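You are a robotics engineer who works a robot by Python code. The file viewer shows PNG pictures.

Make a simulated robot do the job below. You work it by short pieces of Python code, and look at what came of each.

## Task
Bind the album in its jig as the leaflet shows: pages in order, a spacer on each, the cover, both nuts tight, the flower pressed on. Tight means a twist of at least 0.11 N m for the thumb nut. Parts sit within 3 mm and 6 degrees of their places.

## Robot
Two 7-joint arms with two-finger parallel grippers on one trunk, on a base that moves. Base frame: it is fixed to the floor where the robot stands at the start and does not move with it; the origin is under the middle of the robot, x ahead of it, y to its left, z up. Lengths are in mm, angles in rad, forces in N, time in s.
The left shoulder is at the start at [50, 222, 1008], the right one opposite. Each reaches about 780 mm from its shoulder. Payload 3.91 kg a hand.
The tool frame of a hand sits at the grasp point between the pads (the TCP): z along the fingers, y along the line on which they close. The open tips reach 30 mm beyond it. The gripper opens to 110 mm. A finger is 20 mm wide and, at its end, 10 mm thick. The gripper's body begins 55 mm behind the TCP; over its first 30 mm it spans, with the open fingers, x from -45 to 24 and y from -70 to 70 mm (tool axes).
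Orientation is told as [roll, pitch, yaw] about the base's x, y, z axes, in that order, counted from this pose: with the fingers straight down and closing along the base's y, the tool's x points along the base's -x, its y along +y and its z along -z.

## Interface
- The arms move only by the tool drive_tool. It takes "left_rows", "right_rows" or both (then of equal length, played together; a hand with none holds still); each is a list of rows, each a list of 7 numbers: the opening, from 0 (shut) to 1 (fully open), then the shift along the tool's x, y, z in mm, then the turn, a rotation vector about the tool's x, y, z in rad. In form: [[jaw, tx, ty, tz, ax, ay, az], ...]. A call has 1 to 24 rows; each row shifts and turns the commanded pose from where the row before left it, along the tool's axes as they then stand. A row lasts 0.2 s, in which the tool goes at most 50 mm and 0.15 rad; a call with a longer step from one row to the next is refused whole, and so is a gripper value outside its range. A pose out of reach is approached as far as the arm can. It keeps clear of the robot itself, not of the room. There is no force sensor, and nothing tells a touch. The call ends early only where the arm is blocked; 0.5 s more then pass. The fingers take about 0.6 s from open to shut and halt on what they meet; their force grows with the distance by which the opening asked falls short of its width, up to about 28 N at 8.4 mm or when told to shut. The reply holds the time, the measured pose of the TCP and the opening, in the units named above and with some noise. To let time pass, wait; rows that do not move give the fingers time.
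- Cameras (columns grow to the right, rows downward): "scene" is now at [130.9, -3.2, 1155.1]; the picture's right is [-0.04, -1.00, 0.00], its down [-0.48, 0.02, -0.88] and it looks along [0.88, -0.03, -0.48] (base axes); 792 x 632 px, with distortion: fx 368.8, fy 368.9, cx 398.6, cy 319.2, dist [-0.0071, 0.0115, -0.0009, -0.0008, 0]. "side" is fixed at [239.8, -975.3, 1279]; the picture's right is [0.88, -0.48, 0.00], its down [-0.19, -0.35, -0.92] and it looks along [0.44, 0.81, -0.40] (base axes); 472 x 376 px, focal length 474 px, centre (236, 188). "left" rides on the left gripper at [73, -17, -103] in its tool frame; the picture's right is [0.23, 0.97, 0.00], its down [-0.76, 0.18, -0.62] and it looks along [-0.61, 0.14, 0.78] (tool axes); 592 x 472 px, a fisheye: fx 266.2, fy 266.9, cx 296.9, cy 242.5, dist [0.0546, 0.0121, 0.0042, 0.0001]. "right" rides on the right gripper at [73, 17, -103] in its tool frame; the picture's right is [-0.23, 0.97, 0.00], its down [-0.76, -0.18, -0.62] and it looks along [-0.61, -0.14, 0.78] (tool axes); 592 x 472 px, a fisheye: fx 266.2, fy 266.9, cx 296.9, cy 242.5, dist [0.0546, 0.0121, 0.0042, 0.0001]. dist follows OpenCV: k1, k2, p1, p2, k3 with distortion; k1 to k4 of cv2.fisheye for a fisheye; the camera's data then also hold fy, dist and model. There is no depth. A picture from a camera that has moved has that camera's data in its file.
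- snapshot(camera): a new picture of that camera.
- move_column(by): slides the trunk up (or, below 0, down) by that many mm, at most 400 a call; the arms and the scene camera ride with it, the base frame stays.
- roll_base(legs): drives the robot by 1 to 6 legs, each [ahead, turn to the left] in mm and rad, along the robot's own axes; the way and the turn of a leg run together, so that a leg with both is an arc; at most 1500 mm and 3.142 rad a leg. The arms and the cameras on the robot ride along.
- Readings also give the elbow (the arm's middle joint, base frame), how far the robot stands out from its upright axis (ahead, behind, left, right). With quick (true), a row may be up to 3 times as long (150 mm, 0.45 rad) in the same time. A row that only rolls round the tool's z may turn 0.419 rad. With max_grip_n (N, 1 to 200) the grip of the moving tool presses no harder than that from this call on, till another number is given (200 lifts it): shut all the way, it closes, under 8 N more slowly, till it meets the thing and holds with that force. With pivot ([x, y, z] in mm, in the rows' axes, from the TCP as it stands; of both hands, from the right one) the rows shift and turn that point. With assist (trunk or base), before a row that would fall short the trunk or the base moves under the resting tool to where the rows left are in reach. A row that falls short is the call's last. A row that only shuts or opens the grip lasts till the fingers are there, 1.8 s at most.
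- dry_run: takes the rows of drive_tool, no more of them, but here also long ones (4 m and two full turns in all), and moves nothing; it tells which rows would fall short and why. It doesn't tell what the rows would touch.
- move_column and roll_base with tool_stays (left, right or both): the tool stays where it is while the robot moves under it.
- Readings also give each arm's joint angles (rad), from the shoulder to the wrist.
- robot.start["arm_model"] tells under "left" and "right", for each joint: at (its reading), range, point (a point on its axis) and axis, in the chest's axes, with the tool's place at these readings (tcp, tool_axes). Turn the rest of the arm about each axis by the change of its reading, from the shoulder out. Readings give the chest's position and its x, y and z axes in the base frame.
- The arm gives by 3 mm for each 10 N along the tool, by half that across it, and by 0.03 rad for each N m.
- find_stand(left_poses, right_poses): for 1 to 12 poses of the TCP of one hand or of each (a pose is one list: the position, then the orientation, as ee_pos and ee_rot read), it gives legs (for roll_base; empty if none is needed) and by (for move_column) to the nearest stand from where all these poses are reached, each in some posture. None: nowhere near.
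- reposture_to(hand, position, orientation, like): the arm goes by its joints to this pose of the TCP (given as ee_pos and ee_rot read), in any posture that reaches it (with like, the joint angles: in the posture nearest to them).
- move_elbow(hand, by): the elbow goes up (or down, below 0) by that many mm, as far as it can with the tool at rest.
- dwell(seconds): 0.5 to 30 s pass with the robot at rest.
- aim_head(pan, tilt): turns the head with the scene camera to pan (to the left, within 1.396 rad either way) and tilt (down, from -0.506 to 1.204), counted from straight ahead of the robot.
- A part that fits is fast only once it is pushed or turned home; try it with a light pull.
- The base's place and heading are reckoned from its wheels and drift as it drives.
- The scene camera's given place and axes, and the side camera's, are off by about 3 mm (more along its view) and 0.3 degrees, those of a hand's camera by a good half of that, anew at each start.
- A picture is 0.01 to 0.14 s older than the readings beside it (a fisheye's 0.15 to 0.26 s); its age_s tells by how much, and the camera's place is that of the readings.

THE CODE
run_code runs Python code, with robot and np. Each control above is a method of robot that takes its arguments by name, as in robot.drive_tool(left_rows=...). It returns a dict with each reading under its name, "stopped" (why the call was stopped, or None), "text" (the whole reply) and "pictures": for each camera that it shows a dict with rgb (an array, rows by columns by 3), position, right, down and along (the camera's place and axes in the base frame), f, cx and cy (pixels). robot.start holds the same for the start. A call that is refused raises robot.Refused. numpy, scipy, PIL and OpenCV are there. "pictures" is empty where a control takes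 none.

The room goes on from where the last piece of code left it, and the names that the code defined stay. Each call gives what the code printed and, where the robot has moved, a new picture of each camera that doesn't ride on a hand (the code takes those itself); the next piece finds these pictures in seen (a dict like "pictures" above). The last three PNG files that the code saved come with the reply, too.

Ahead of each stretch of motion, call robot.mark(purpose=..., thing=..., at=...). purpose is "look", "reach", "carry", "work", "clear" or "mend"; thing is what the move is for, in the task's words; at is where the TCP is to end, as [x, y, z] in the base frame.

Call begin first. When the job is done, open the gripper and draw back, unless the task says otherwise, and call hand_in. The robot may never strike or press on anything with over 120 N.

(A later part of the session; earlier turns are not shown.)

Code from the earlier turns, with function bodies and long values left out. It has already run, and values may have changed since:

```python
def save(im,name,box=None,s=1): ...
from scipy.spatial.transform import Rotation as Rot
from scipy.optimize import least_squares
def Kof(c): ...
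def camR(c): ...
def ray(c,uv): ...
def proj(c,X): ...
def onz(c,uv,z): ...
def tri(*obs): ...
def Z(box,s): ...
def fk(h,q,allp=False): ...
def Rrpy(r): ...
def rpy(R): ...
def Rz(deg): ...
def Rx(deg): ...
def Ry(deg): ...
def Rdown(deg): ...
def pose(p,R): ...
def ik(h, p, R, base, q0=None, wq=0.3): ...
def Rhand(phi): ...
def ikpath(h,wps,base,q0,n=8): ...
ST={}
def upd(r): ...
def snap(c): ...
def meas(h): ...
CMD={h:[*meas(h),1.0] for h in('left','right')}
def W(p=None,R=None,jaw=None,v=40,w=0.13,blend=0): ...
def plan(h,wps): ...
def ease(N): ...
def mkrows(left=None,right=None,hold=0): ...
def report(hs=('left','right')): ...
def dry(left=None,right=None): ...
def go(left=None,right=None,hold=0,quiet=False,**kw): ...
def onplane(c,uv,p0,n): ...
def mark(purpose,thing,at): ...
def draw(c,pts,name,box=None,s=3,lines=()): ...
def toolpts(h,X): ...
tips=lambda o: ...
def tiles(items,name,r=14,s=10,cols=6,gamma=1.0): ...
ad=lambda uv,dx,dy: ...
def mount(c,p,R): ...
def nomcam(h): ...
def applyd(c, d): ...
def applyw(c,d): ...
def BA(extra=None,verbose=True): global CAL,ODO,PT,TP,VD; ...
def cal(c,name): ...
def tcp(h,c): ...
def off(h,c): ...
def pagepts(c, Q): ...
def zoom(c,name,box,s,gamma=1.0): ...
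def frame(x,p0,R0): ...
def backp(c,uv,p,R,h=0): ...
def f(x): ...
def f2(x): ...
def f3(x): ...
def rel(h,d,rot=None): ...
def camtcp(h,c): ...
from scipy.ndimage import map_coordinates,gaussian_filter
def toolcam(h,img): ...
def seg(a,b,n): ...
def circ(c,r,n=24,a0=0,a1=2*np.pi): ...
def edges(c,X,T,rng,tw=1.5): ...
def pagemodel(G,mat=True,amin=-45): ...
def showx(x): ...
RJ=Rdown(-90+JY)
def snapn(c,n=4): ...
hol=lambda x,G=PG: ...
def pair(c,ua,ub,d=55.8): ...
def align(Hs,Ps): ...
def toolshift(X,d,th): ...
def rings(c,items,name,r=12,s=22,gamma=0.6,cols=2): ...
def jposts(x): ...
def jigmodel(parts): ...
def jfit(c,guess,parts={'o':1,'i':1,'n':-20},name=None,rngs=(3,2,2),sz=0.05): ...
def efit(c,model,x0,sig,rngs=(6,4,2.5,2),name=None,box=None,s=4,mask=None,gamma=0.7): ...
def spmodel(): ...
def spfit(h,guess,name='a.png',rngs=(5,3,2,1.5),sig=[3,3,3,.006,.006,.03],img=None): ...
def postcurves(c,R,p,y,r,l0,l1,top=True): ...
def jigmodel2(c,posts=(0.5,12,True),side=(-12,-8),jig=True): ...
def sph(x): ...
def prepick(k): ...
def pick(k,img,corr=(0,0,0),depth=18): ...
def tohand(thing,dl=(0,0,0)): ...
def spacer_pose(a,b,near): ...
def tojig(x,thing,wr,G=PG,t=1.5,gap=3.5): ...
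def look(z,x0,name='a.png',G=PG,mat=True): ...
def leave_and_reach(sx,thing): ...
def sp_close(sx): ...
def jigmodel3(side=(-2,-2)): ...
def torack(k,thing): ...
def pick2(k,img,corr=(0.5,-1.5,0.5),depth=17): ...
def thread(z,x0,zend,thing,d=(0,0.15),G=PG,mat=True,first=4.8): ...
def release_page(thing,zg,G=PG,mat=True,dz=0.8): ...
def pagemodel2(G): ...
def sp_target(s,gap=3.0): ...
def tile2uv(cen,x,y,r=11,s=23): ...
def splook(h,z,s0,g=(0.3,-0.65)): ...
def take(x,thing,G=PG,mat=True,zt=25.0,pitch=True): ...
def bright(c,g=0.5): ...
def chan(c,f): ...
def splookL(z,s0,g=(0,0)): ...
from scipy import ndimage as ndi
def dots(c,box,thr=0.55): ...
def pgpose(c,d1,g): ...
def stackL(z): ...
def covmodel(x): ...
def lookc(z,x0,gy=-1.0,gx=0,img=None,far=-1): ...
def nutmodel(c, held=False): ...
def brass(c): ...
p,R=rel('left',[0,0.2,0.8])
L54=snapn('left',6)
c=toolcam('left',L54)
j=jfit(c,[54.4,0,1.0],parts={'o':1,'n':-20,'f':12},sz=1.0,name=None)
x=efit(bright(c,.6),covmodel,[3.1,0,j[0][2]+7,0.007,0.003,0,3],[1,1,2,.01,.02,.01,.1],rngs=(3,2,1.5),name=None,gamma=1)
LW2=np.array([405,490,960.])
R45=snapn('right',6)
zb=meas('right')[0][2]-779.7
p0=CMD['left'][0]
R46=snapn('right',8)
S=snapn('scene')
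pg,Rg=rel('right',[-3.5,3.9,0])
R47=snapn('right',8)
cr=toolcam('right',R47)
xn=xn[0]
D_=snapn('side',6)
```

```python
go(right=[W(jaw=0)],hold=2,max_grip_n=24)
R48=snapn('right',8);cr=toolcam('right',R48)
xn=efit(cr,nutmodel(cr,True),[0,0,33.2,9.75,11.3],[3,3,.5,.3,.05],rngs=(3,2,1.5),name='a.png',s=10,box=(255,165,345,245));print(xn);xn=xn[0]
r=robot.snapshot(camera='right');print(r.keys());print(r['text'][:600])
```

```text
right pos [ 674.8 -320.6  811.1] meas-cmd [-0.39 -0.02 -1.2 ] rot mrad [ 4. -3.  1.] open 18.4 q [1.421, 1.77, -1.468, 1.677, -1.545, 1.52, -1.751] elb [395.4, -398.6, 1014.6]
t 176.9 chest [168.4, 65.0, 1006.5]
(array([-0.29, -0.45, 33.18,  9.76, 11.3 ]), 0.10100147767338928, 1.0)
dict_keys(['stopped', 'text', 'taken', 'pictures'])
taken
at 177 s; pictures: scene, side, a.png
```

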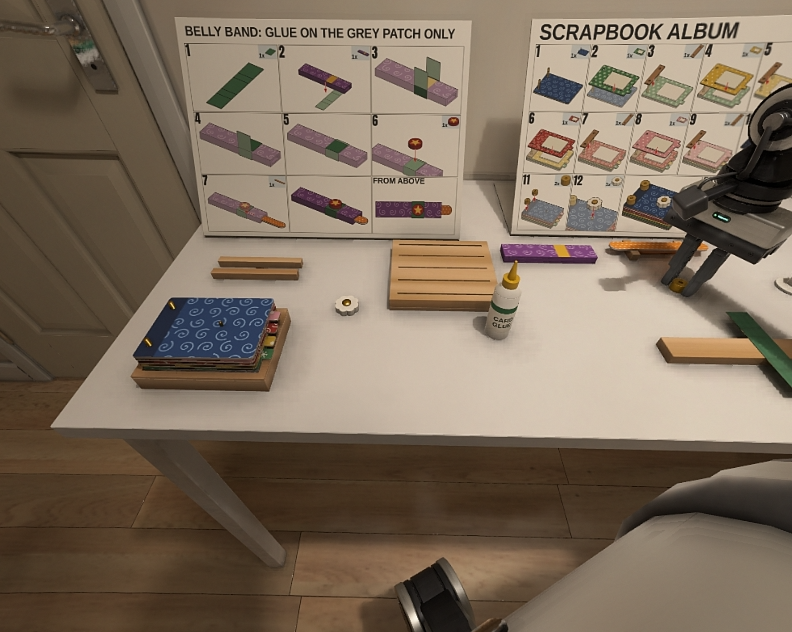

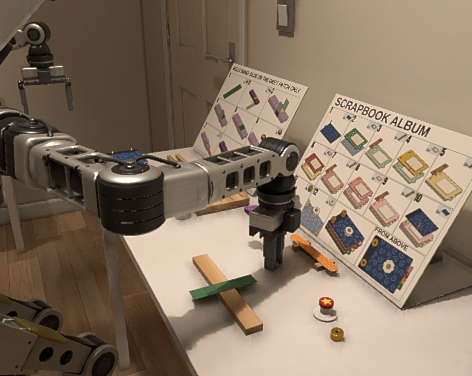

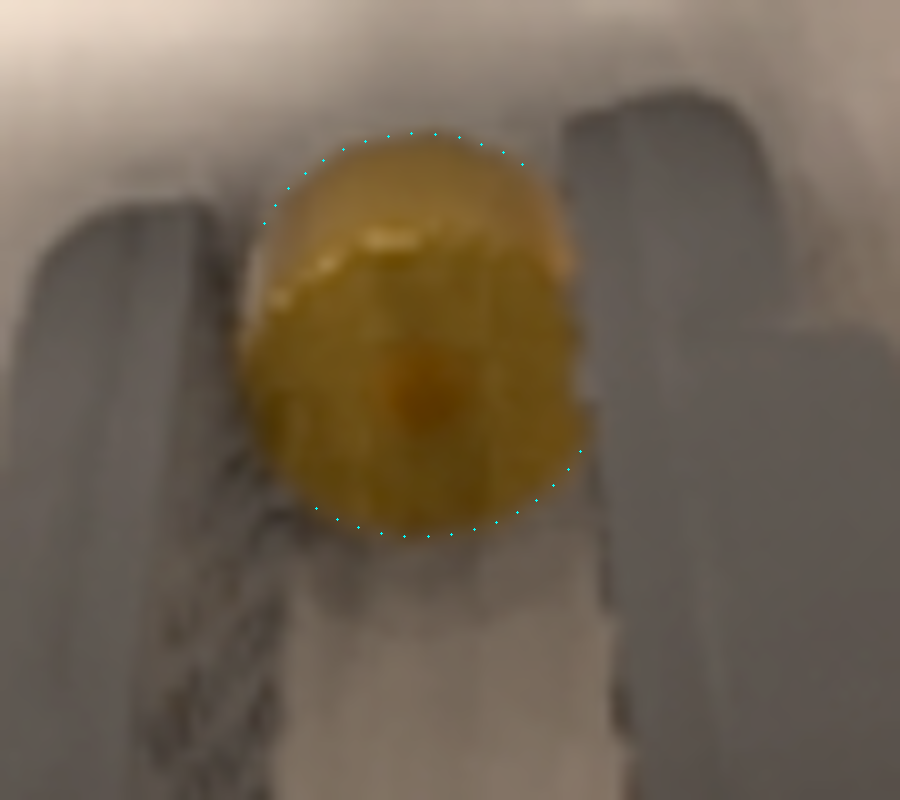

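```python
PF=np.array([599.4,337.1,832.8]);PN=np.array([543.6,339.1,832.8])
RT=Rdown(66)
p0=CMD['right'][0]
wr=[W(p0+[0,0,110],v=35,blend=45),W([668,-40,932],Rdown(-10),v=48,blend=80),W(PF+[3,-15,85],RT,v=48,blend=25),W(PF+[0,0,32.7+31],v=25)]
rows,end=mkrows(None,wr);print(len(rows['right_rows']))
def longrows(h,P):
    p,R,j=CMD[h];out=[]
    for p2,R2 in P:
        out.append([float(j),*map(float,R.T@(p2-p)),*map(float,Rot.from_matrix(R.T@R2).as_rotvec())]);p,R=p2,R2
    return out
seq=[(e[0],e[1]) for e in end['right']]
P=seq[1::2]+[seq[-1]]+[(PF+[0,0,28],Rdown(66-a)) for a in(0,80,160,240,300,320,330)]
print(robot.dry_run(right_rows=longrows('right',P))['text'],len(P))
```

```text
23
every row is in reach 19
at 177 s; pictures: scene, side
```

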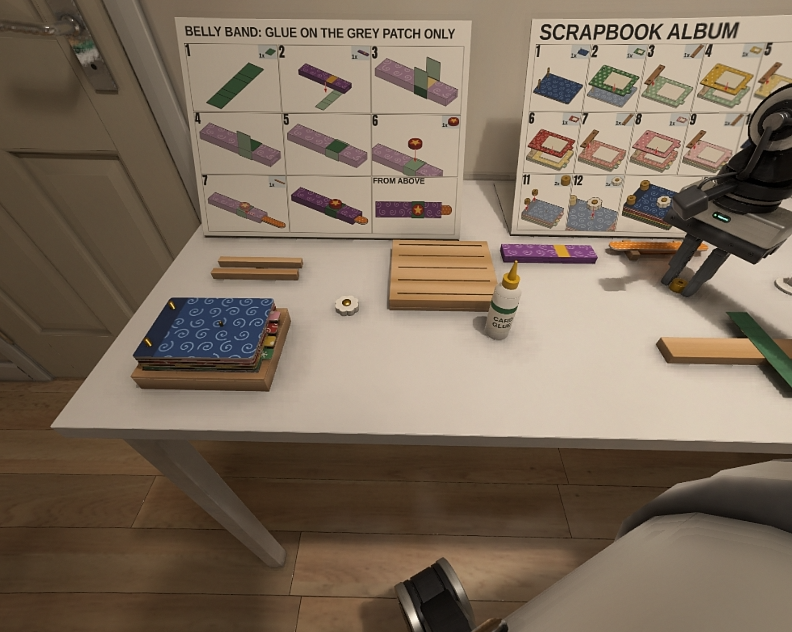

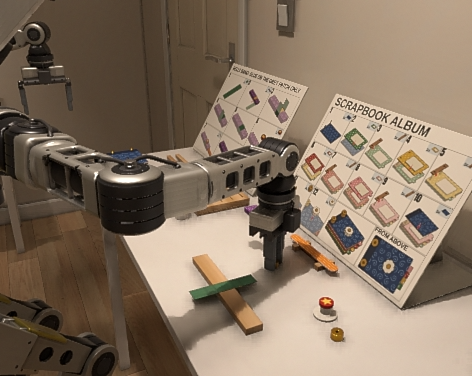

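```python
mark('carry','thumb nut',PF+[0,0,28])
go(right=wr,hold=2)
R49=snapn('right',8);cr=toolcam('right',R49)
save(bright(cr,.7)['rgb'],'a.png',None,2)
print(ST["right joints allow a turn about the tool's z of"])
xn2=efit(cr,nutmodel(cr,True),[0,-0.4,32.7,9.7,11.3],[3,3,.01,.3,.05],rngs=(3,2,1.5),name='b.png',s=8,box=(245,125,355,245));print(xn2)
```

```text
right pos [600.9 338.5 895.2] meas-cmd [ 1.5  1.4 -1.3] rot mrad [-1. -2. -1.] open 18.4 q [1.698, -0.119, -1.487, 0.899, -1.515, 1.702, -2.831] elb [546.2, 59.0, 1045.1]
t 182.2 chest [168.4, 65.0, 1006.1]
[5.76, -0.175]
(array([ 0.03, -0.44, 32.7 ,  9.84, 11.3 ]), 0.19025733069709347, 0.9642857142857143)
at 182 s; pictures: scene, side, a.png, b.png
```

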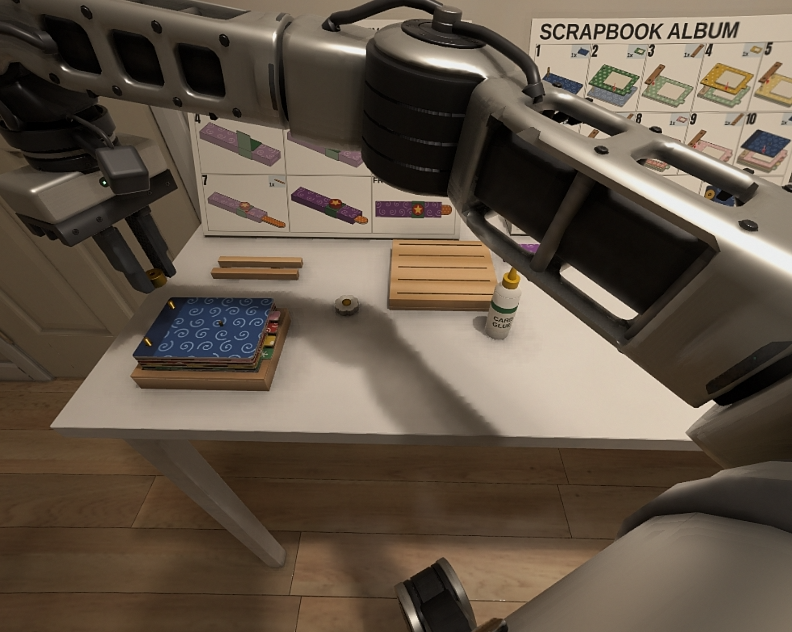

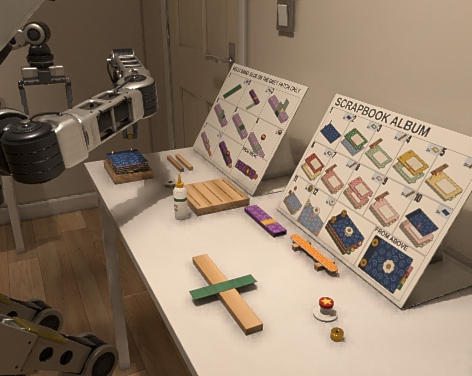

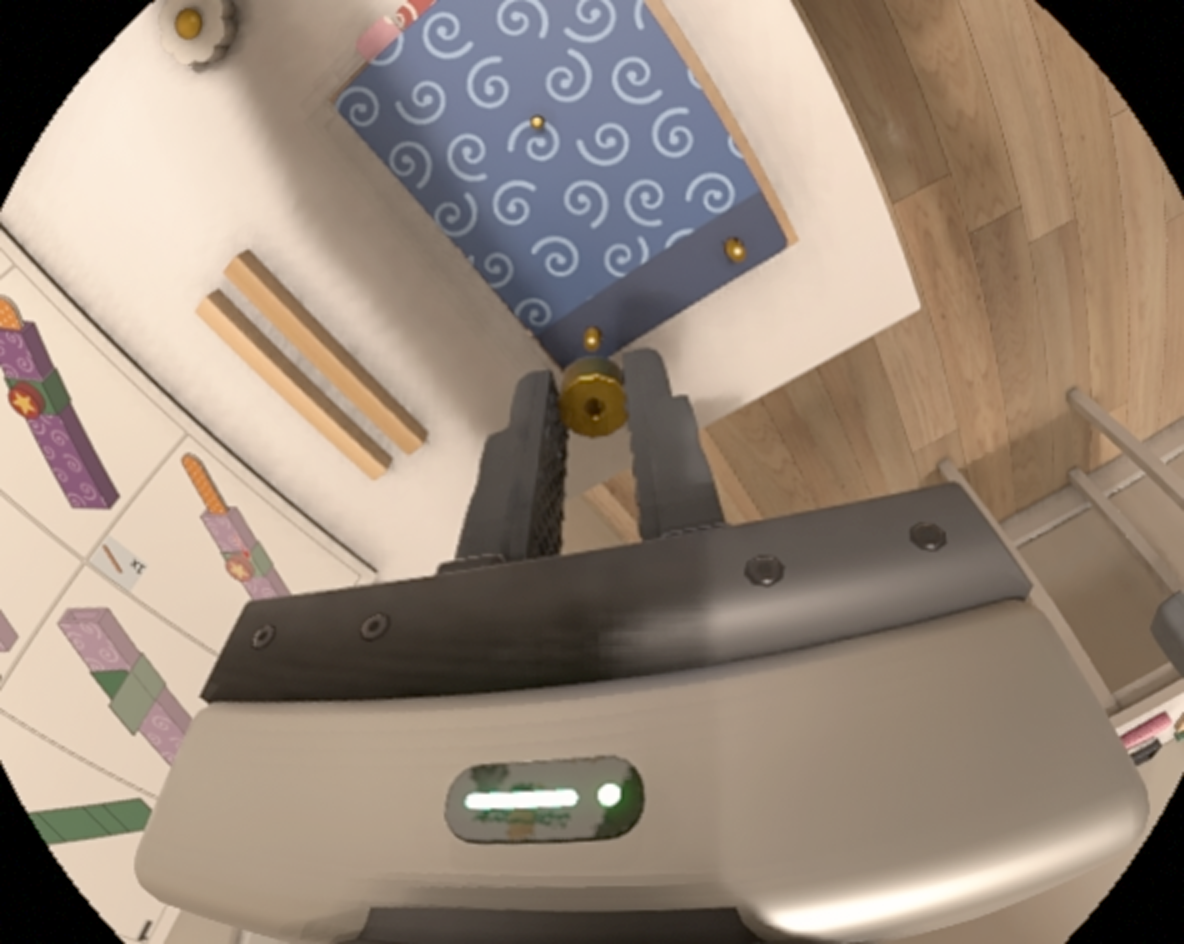

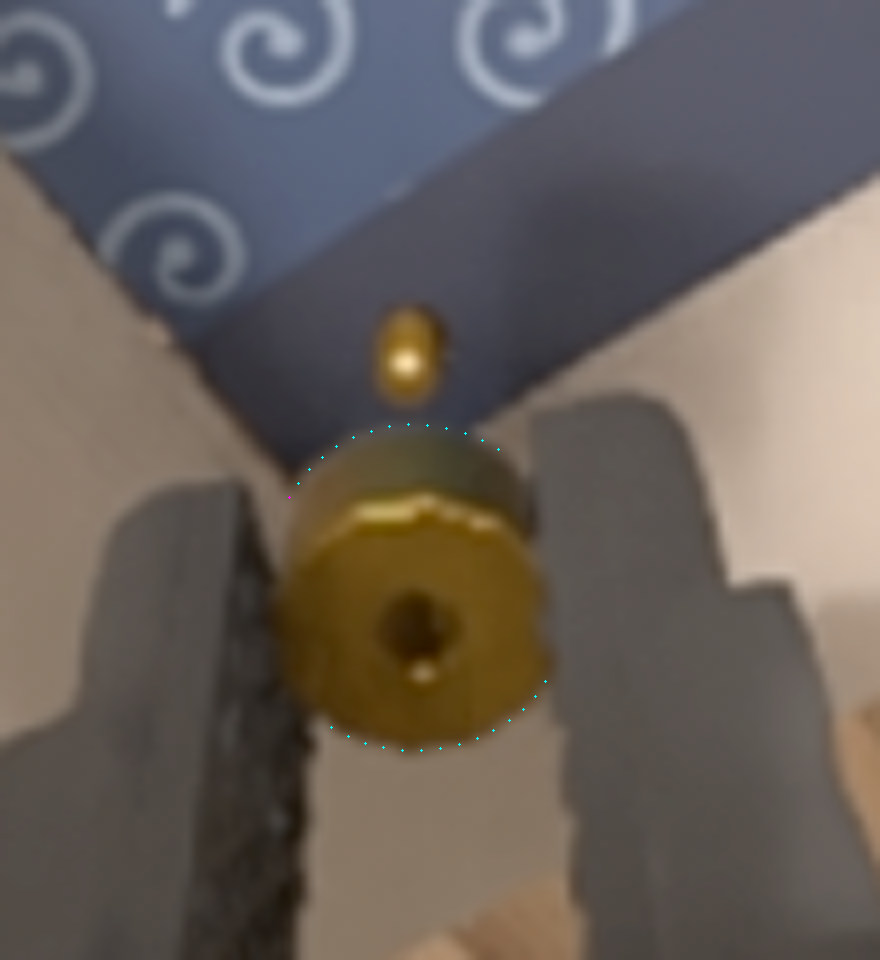

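```python
def RR(x): return Rot.from_rotvec([x[3],x[4],0]).as_matrix()@Rz(np.degrees(x[5]))
print(Rz(10))
def covm2(x):
    L_,W_=61.1,44.65
    S=[seg((L_,-W_+5,0),(L_,26,0),30),seg((48,W_,0),(-55,W_,0),40),seg((L_-5,-W_,0),(-25,-W_,0),30),seg((-L_,W_-5,0),(-L_,0,0),10)]
    R=RR(x);return np.vstack([a for a,b in S])@R.T+x[:3],np.vstack([b for a,b in S])@R.T
def postm(c,ys=(-27.9,27.9)):
    def m(x):
        R=RR(x);S=[]
        for y in ys:S+=postcurves(c,R,x[:3],y,x[6],0.5,5,True)
        return np.vstack([a for a,b in S])@R.T+x[:3],np.vstack([b for a,b in S])@R.T
    return m
a=np.radians(158.3);R_=Rz(158.3)
pm,Rm_=meas('right');pf=Rm_.T@(PF-pm);print(pf)
xcv=efit(cr,covm2,[*(pf+[0,0,6.8]-R_@[51.3,27.9,0]),0,0,a],[3,3,2,.005,.005,.03],rngs=(5,3,2,1.5),name='a.png');print(xcv);xcv=xcv[0]
print('holes',np.array([[51.3,-27.9,0],[51.3,27.9,0]])@RR(xcv).T+xcv[:3])
cy=chan(cr,lambda r,g,b:110+1.2*(r-b))
g0=xcv[:3]+RR(xcv)@[51.3,0,-6.8]
xp=efit(cy,postm(cr),[*g0,*xcv[3:6],2.4],[2,2,1,.002,.002,.02,.2],rngs=(3,2,1.5),name='b.png',s=10);print(xp);xp=xp[0]
print('posts',np.array([[0,-27.9,0],[0,27.9,0]])@RR(xp).T+xp[:3])
```

```text
[[ 0.98 -0.17  0.  ]
 [ 0.17  0.98  0.  ]
 [ 0.    0.    1.  ]]
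[ 1.89  0.92 62.4 ]
(array([59.32,  5.73, 67.84, -0.  , -0.  ,  2.75]), 0.08622695553276125, 0.9272727272727272)
holes [[22.35 50.94 67.73]
 [ 1.28 -0.73 67.7 ]]
(array([11.37, 25.13, 62.49, -0.  , -0.  ,  2.76,  2.37]), 0.07327702765185333, 1.0)
posts [[21.66 51.06 62.5 ]
 [ 1.07 -0.8  62.49]]
at 182 s; pictures: a.png, b.png
```

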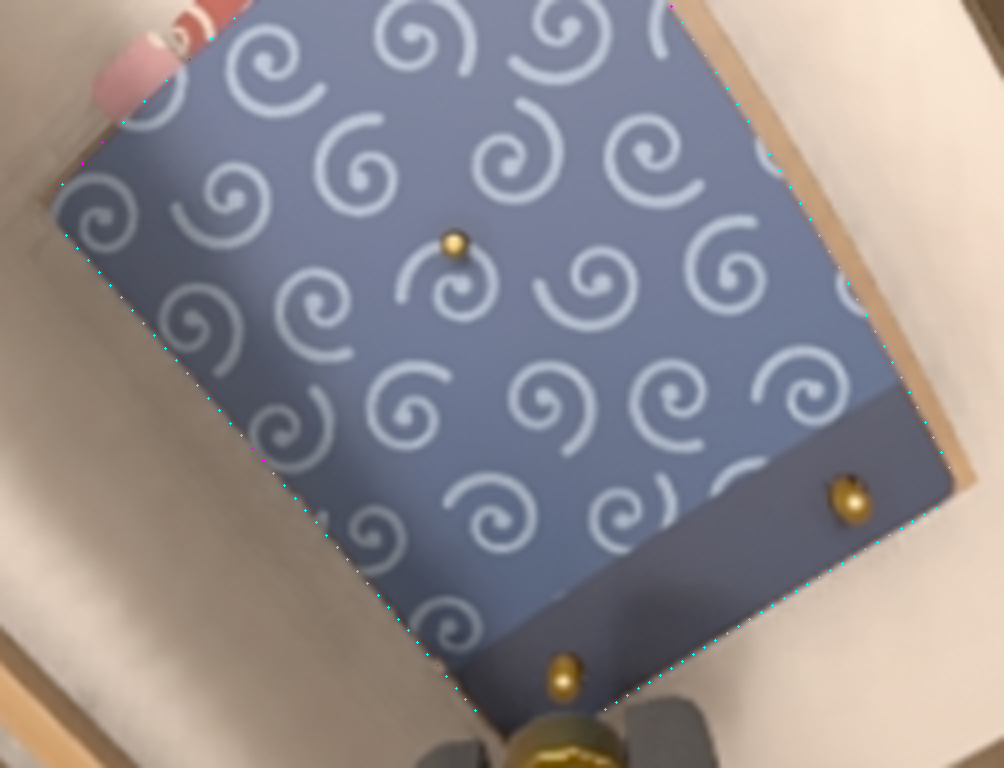

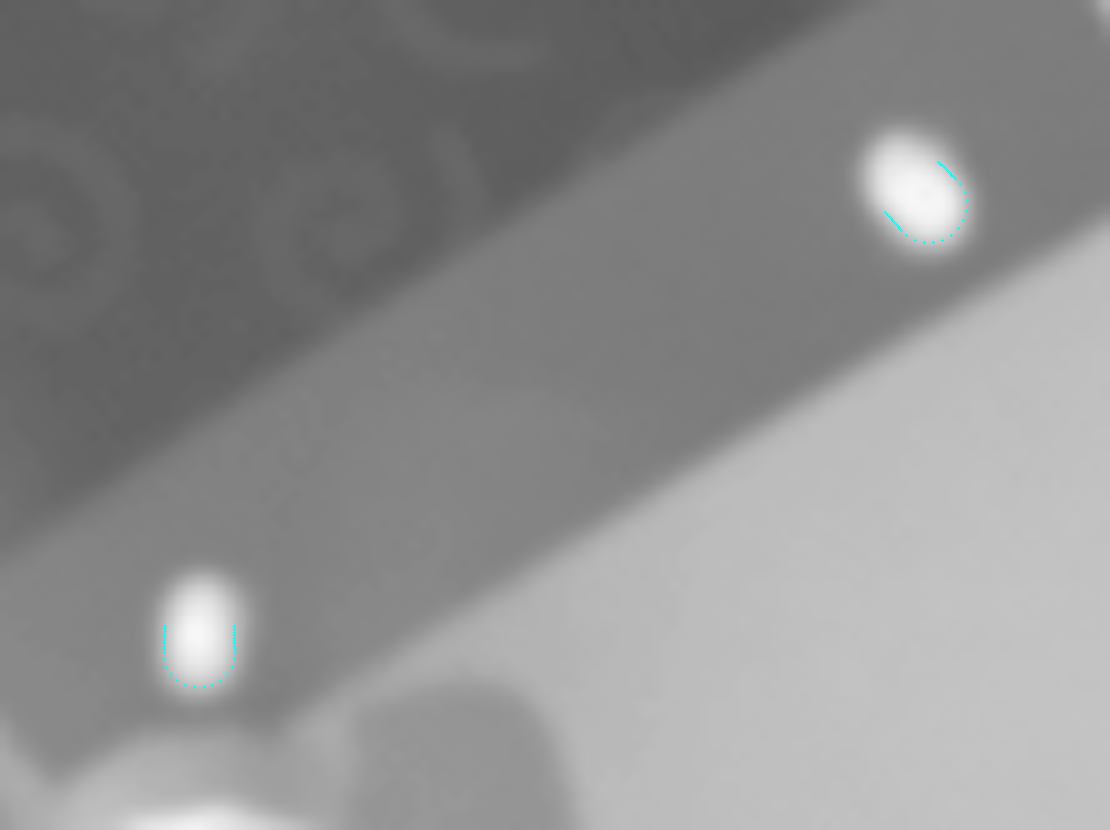

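```python
def blob(c,X,r=11):
    im=c['rgb'].astype(float);v=im[...,0]-im[...,2];u=proj(c,X);yy,xx=np.indices(v.shape);d=np.hypot(xx-u[0],yy-u[1])
    k=d<r;bg=np.median(v[(d>r-2)&k]);top=np.percentile(v[k],97);w=np.clip((v-bg)/(top-bg)*2.5-0.6,0,1)*k
    lab,n=ndi.label(w>0);w=w*(lab==lab[int(round(u[1])),int(round(u[0]))])
    return np.array([(w*xx).sum(),(w*yy).sum()])/w.sum()
Pp=np.array([[0,-27.9,0],[0,27.9,0]])@RR(xp).T+xp[:3]
uv=[blob(cr,P+[0,0,3],r=9) for P in Pp];print(uv)
for z in(64,65,66,67):
    Q=[onz(cr,u,z) for u in uv];print(z,Q[0],Q[1],np.linalg.norm(Q[0]-Q[1]))
def hp(im):
    g=np.log(im.astype(float).mean(2)+8);return gaussian_filter(g,0.8)-gaussian_filter(g,4)
def mkref(c,x):
    gx,gy=np.meshgrid(np.arange(-57,36,1.0),np.arange(-40,40.1,1.0));G=np.c_[gx.ravel(),gy.ravel(),0*gx.ravel()]
    G=G[np.hypot(G[:,0]+16.5,G[:,1])>7]
    u=proj(c,G@RR(x).T+x[:3]);ok=(u[:,1]>4)&(u[:,0]>4)&(u[:,0]<587)
    return G[ok],map_coordinates(hp(c['rgb']),[u[ok,1],u[ok,0]],order=1)
def track(c,x0,ref,name=None,sig=(5,5,5,.01,.01,.1),blur=(2.0,0)):
    G,T=ref;H0=hp(c['rgb']);im=c['rgb'].astype(float)
    blue=ndi.binary_erosion(ndi.binary_closing(im[...,2]>im[...,0]*1.04,iterations=3),iterations=3)
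    x=np.array(x0,float);sig=np.array(sig)
    for b in blur:
        H=gaussian_filter(H0,b) if b else H0
        u=proj(c,G@RR(x).T+x[:3]);ok=(u[:,1]>4)&(u[:,0]>4)&(u[:,0]<587)&(u[:,1]<467)
        ok[ok]=blue[np.round(u[ok,1]).astype(int),np.round(u[ok,0]).astype(int)]
        Tn=(T[ok]-T[ok].mean())/T[ok].std()
        def f(y):
            u=proj(c,G[ok]@RR(y).T+y[:3]);v=map_coordinates(H,[u[:,1],u[:,0]],order=1,mode='nearest');v=(v-v.mean())/v.std()
            return np.r_[(v-Tn),(y-x0)/sig]
        s=least_squares(f,x,x_scale=sig,loss='soft_l1',diff_step=None);x=s.x
    ncc=1-0.5*np.mean(s.fun[:-6]**2)
    return x,round(ncc,3),int(ok.sum())
```

```text
[array([367.19, 124.75]), array([295.56, 169.01])]
64 [22.29 50.6  64.  ] [ 1.85 -0.55 64.  ] 55.088203775258414
65 [22.   50.81 65.  ] [ 1.44 -0.65 65.  ] 55.41754583081612
66 [21.71 51.02 66.  ] [ 1.03 -0.75 66.  ] 55.74688788637383
67 [21.42 51.22 67.  ] [ 0.62 -0.85 67.  ] 56.076229941931544
at 182 s; pictures: none, as the robot has not moved
```

```python
xref=np.r_[np.array([11.33,25.14,69.3])-RR(xp)@[51.3,0,0],xp[3:6]]
REF=mkref(cr,xref);print(len(REF[0]),track(cr,xref+[0.5,0.5,1,0,0,0.01],REF),xref)
cposts=lambda x:np.array([[51.3,-27.9,-6.7],[51.3,27.9,-6.7]])@RR(x).T+x[:3]
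print(cposts(xref))
NB=np.array([0.03,-0.44,32.7])
d=cposts(xref)[1]-NB-[0,0,3.0]
p,R=rel('right',d);go(right=[W(p,R,v=8)],hold=2)
def nutlook(xg,k,ref=None):
    img=snapn('right',6);c=toolcam('right',img)
    x,ncc,n=track(c,xg,REF if ref is None else ref);P=cposts(x)
    xn=efit(c,nutmodel(c,True),[*NB,9.8,11.3],[3,3,.01,.3,.05],rngs=(3,2,1.5))
    print('cover',np.round(x,3),ncc,n,'\nposts',P,'\nnut',xn,'post-nut',P[k]-xn[0][:3])
    draw(bright(c,.7),[P[0],P[1],NB],'a.png',(215,60,415,245),5)
    return c,x,P[k]-xn[0][:3]
xg=xref.copy();xg[:3]-=d
c,xg,e=nutlook(xg,1)
```

```text
6715 (array([59.01,  6.21, 69.42, -0.  , -0.  ,  2.76]), np.float64(1.0), 6671) [59.01  6.21 69.42 -0.   -0.    2.76]
[[21.64 51.07 62.61]
 [ 1.05 -0.79 62.59]]
right pos [598.2 336.5 870.7] meas-cmd [-1.11  0.47  1.09] rot mrad [-1. -2. -1.] open 18.4 q [1.656, -0.096, -1.51, 0.949, -1.536, 1.662, -2.806] elb [551.5, 53.8, 1034.4]
t 183.7 chest [168.4, 65.0, 1006.1]
cover [56.19  5.75 44.67  0.   -0.    2.76] 0.991 6598 
posts [[18.88 50.67 37.92]
 [-1.78 -1.16 37.87]] 
nut (array([-0.12, -0.41, 32.7 ,  9.74, 11.3 ]), 0.1413184745214464, 0.9642857142857143) post-nut [-1.66 -0.76  5.17]
at 184 s; pictures: scene, side, a.png
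```

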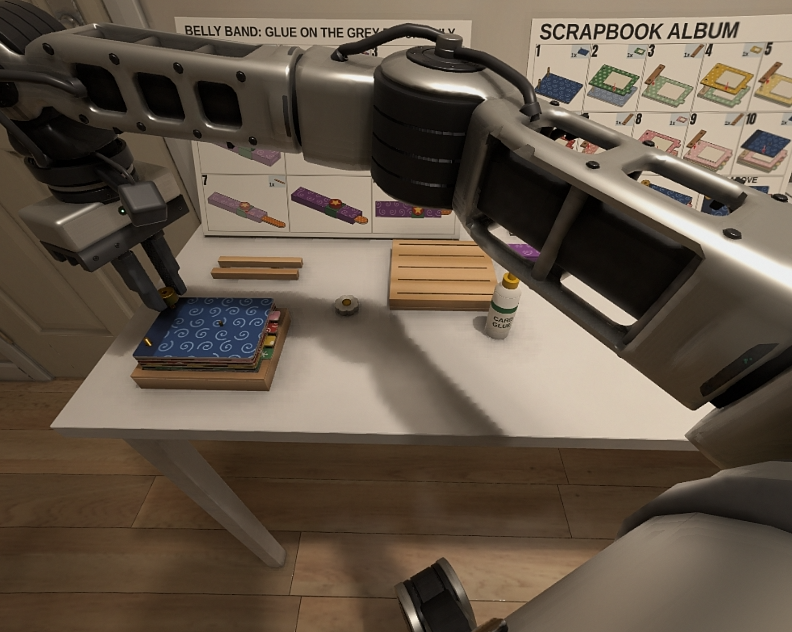

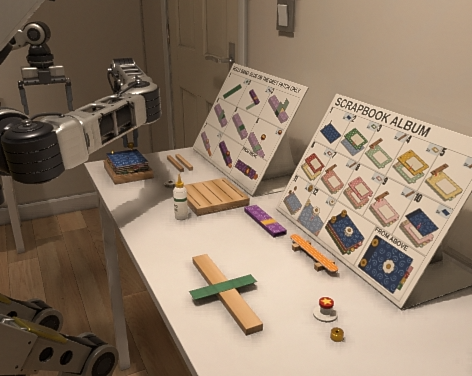

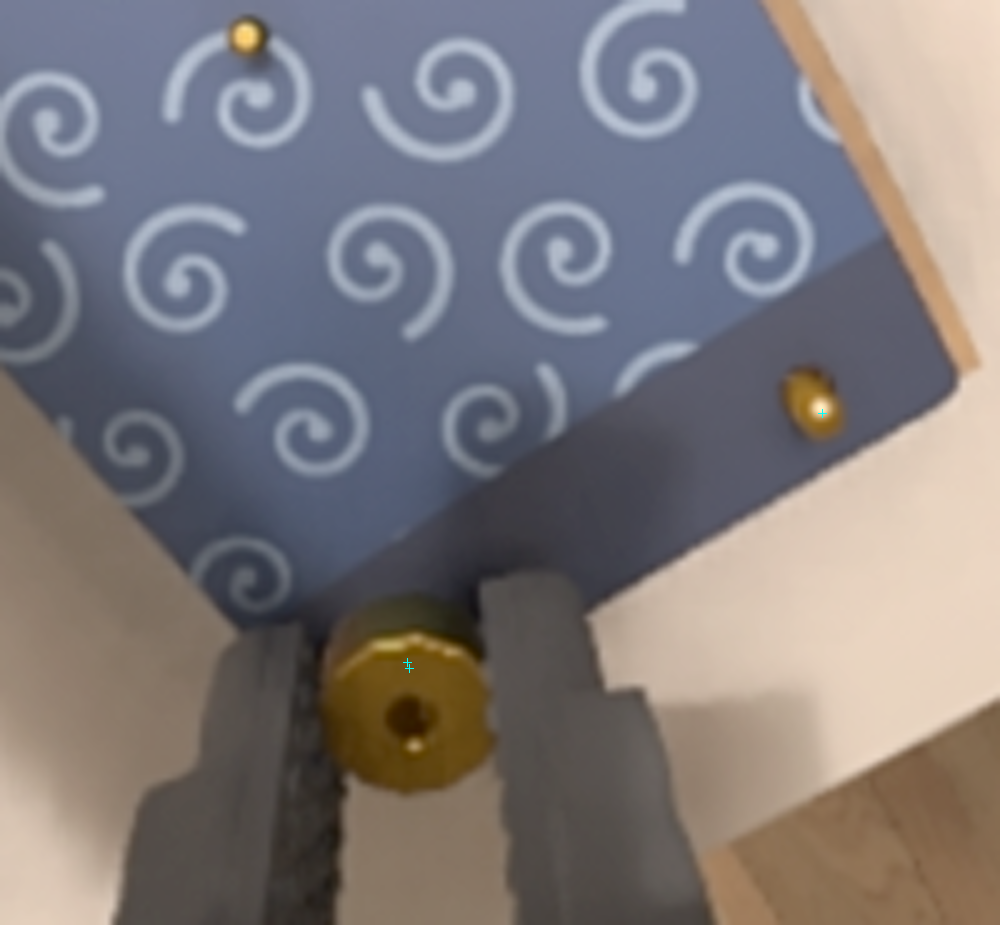

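```python
d=np.array([-1.7,-0.75,3.4])
p,R=rel('right',d);go(right=[W(p,R,v=3)],hold=2)
xg[:3]-=d
c,xg,e=nutlook(xg,1)
S=snapn('scene',8);save(S['rgb'],'b.png',(140,270,200,320),16)
```

```text
right pos [597.3 337.4 867.2] meas-cmd [-3.39  0.13  0.99] rot mrad [-1. -2. -1.] open 18.4 q [1.649, -0.101, -1.513, 0.944, -1.539, 1.656, -2.808] elb [552.8, 54.1, 1032.0]
t 184.6 chest [168.3, 65.0, 1006.1]
cover [57.22  5.12 41.31 -0.   -0.    2.76] 0.988 6518 
posts [[19.88 50.01 34.54]
 [-0.76 -1.83 34.55]] 
nut (array([-0.14, -0.34, 32.7 ,  9.73, 11.3 ]), 0.1095980191773416, 0.9642857142857143) post-nut [-0.62 -1.5   1.85]
at 185 s; pictures: scene, side, a.png, b.png
```

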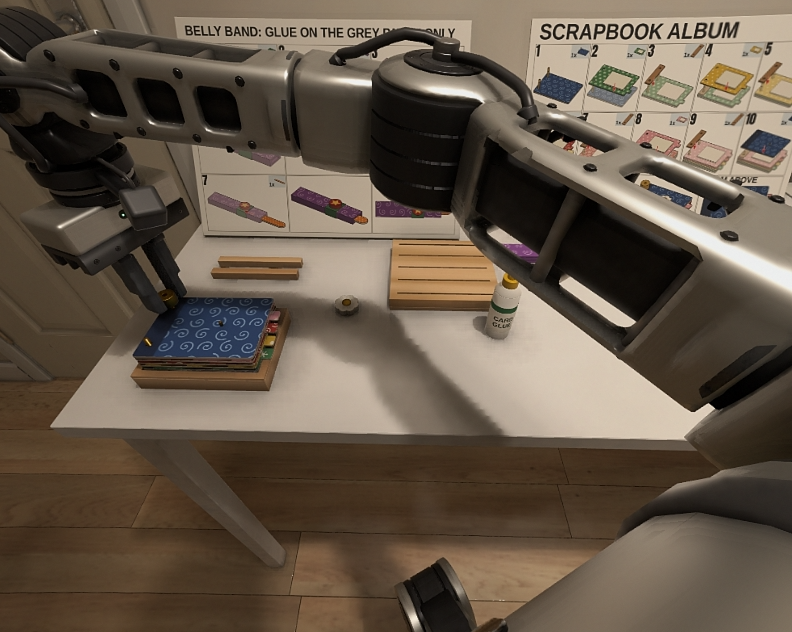

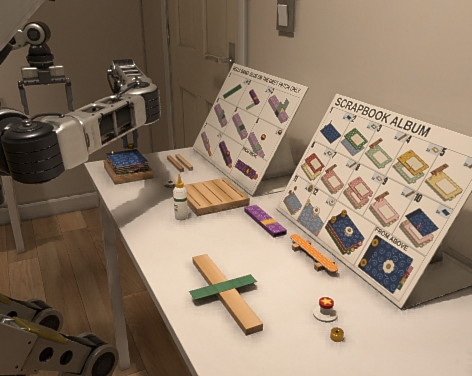

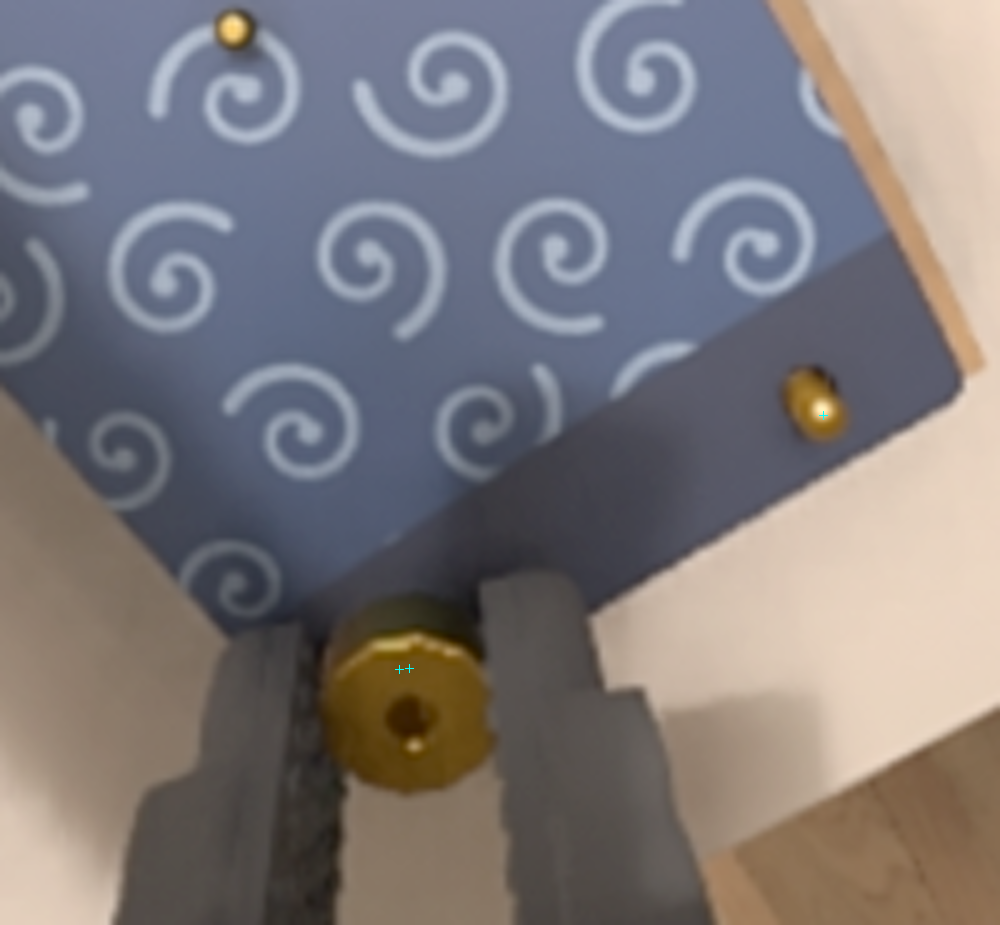

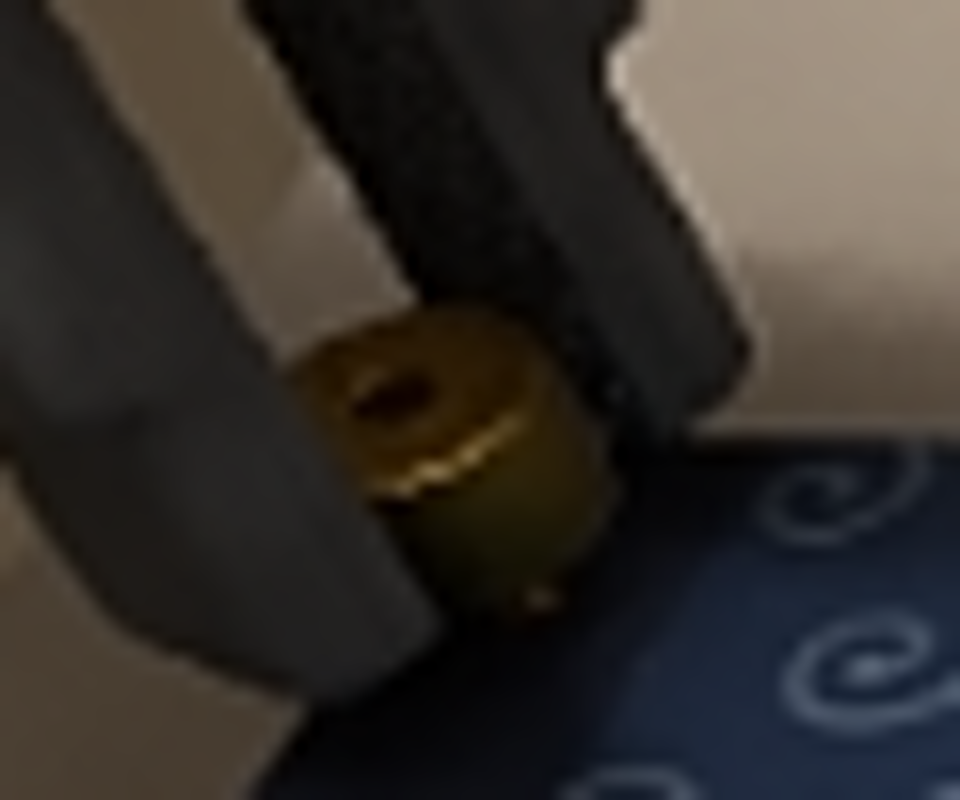

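```python
d=np.array([-0.6,-1.5,0.0])
p,R=rel('right',d);go(right=[W(p,R,v=3)],hold=2)
xg[:3]-=d
c,xg,e=nutlook(xg,1)
```

```text
right pos [598.9 337.  866.9] meas-cmd [-3.4  -0.21  0.69] rot mrad [-1. -2. -1.] open 18.4 q [1.649, -0.099, -1.513, 0.937, -1.539, 1.656, -2.817] elb [552.8, 54.1, 1032.0]
t 185.3 chest [168.4, 65.0, 1006.1]
cover [57.1   7.48 41.21  0.   -0.    2.76] 0.989 6486 
posts [[19.79 52.4  34.47]
 [-0.88  0.57 34.45]] 
nut (array([-0.12, -0.35, 32.7 ,  9.74, 11.3 ]), 0.1282123215920875, 0.9642857142857143) post-nut [-0.76  0.92  1.75]
at 185 s; pictures: scene, side, a.png
```

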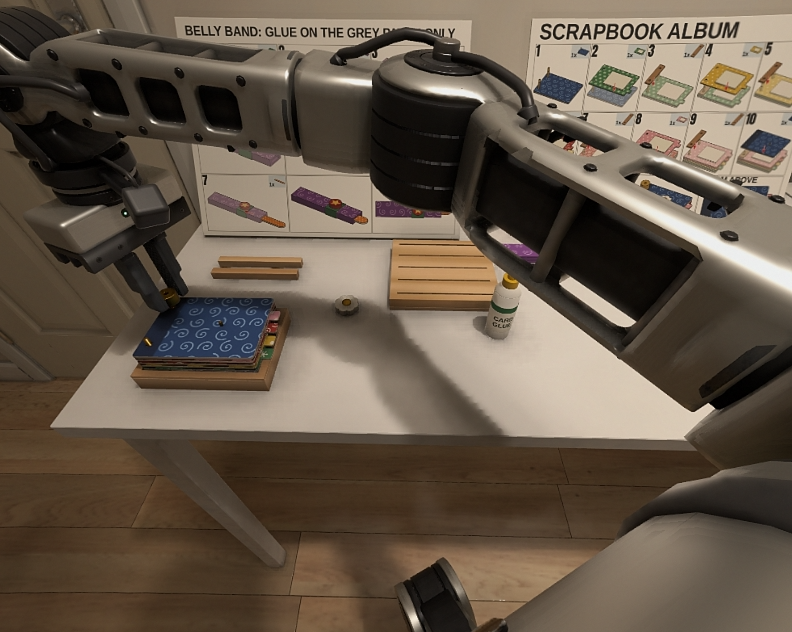

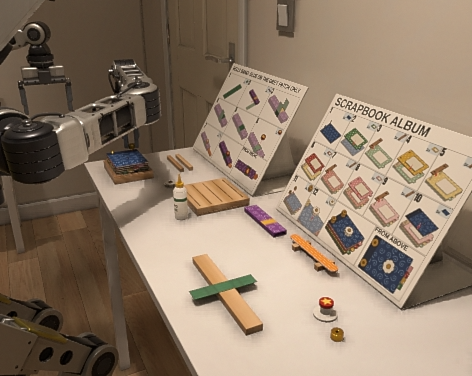

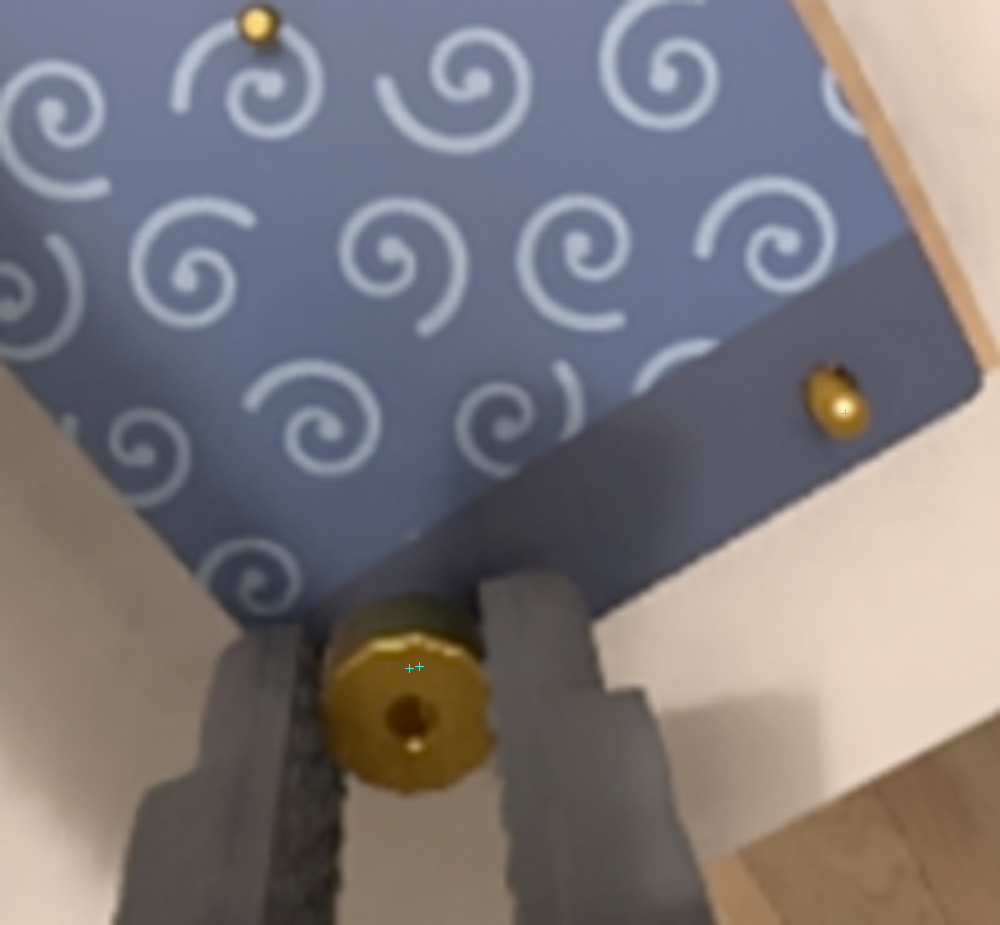

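```python
d=np.array([-0.8,0.6,1.3])
p,R=rel('right',d);go(right=[W(p,R,v=3)],hold=2)
xg[:3]-=d
c,xg,e=nutlook(xg,1)
```

```text
right pos [600.8 339.1 864.9] meas-cmd [-1.28  0.91 -0.01] rot mrad [-1. -2. -1.] open 18.4 q [1.648, -0.105, -1.515, 0.93, -1.539, 1.655, -2.819] elb [555.3, 52.7, 1030.6]
t 186.0 chest [168.4, 65.0, 1006.1]
cover [58.61  7.08 40.07 -0.   -0.    2.76] 0.988 6393 
posts [[21.27 51.96 33.3 ]
 [ 0.64  0.11 33.29]] 
nut (array([-0.08, -0.36, 32.7 ,  9.77, 11.3 ]), 0.11909240094973274, 0.9642857142857143) post-nut [0.72 0.47 0.59]
at 186 s; pictures: scene, side, a.png
```

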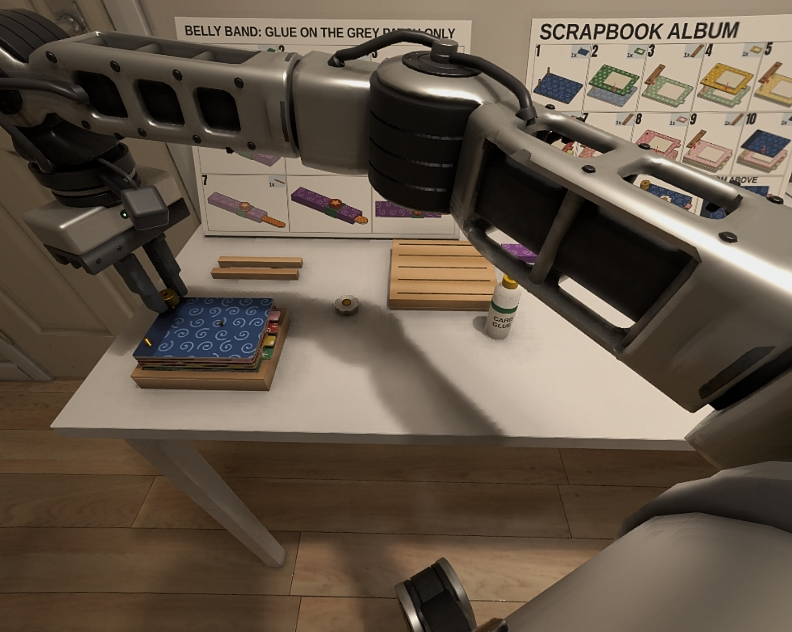

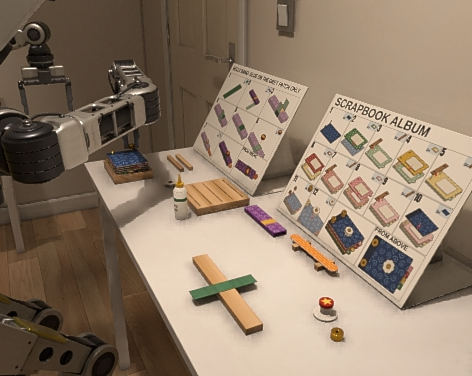

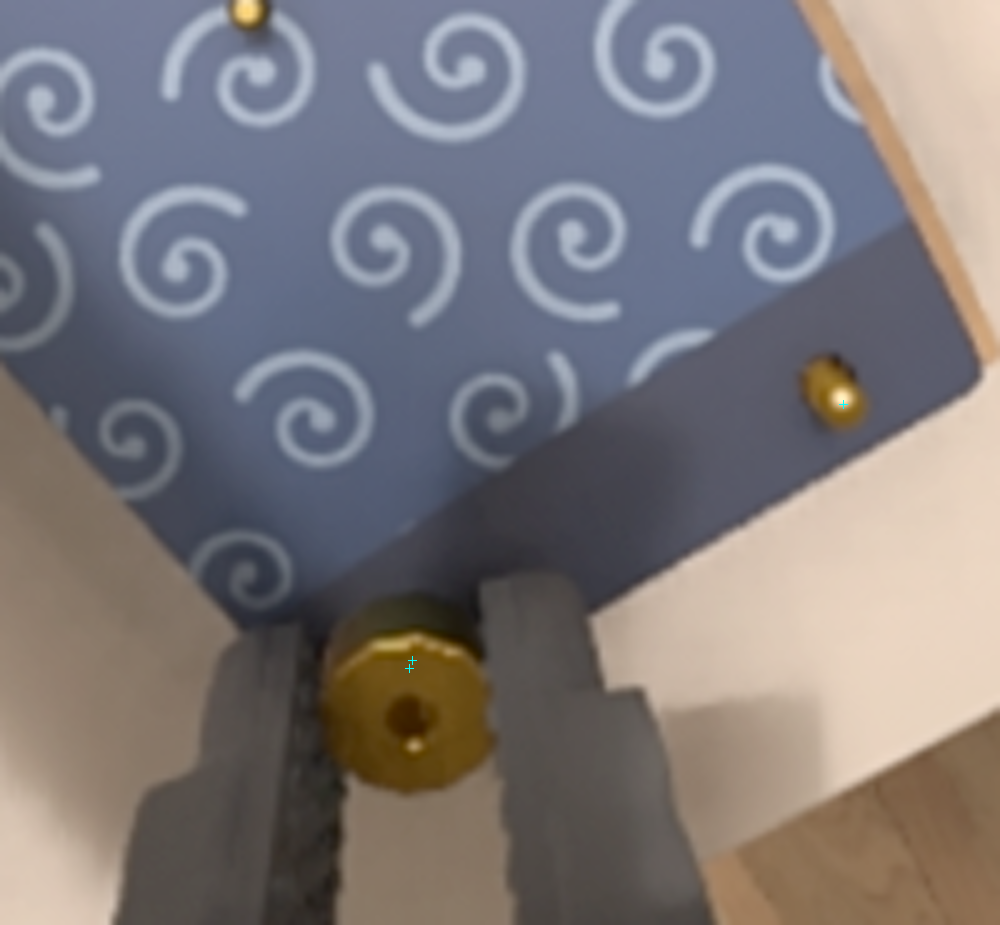

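```python
d=np.array([0.55,0.35,3.6])
p,R=rel('right',d);go(right=[W(p,R,v=1.6)],hold=2)
xg[:3]-=d
c,xg,e=nutlook(xg,1)
S=snapn('scene',8);save(S['rgb'],'b.png',(140,270,200,320),16)
```

```text
right pos [599.6 337.7 862.2] meas-cmd [-1.93 -0.13  0.89] rot mrad [-1.  0. -1.] open 18.4 q [1.641, -0.101, -1.517, 0.935, -1.541, 1.648, -2.817] elb [552.2, 53.4, 1026.3]
t 187.3 chest [168.3, 65.0, 1006.1]
cover [57.96  6.46 36.24  0.   -0.    2.77] 0.985 6400 
posts [[20.38 51.16 29.49]
 [ 0.04 -0.8  29.35]] 
nut (array([-0.09, -0.31, 32.7 ,  9.78, 11.3 ]), 0.13304510210701473, 1.0) post-nut [ 0.12 -0.49 -3.35]
at 187 s; pictures: scene, side, a.png, b.png
```

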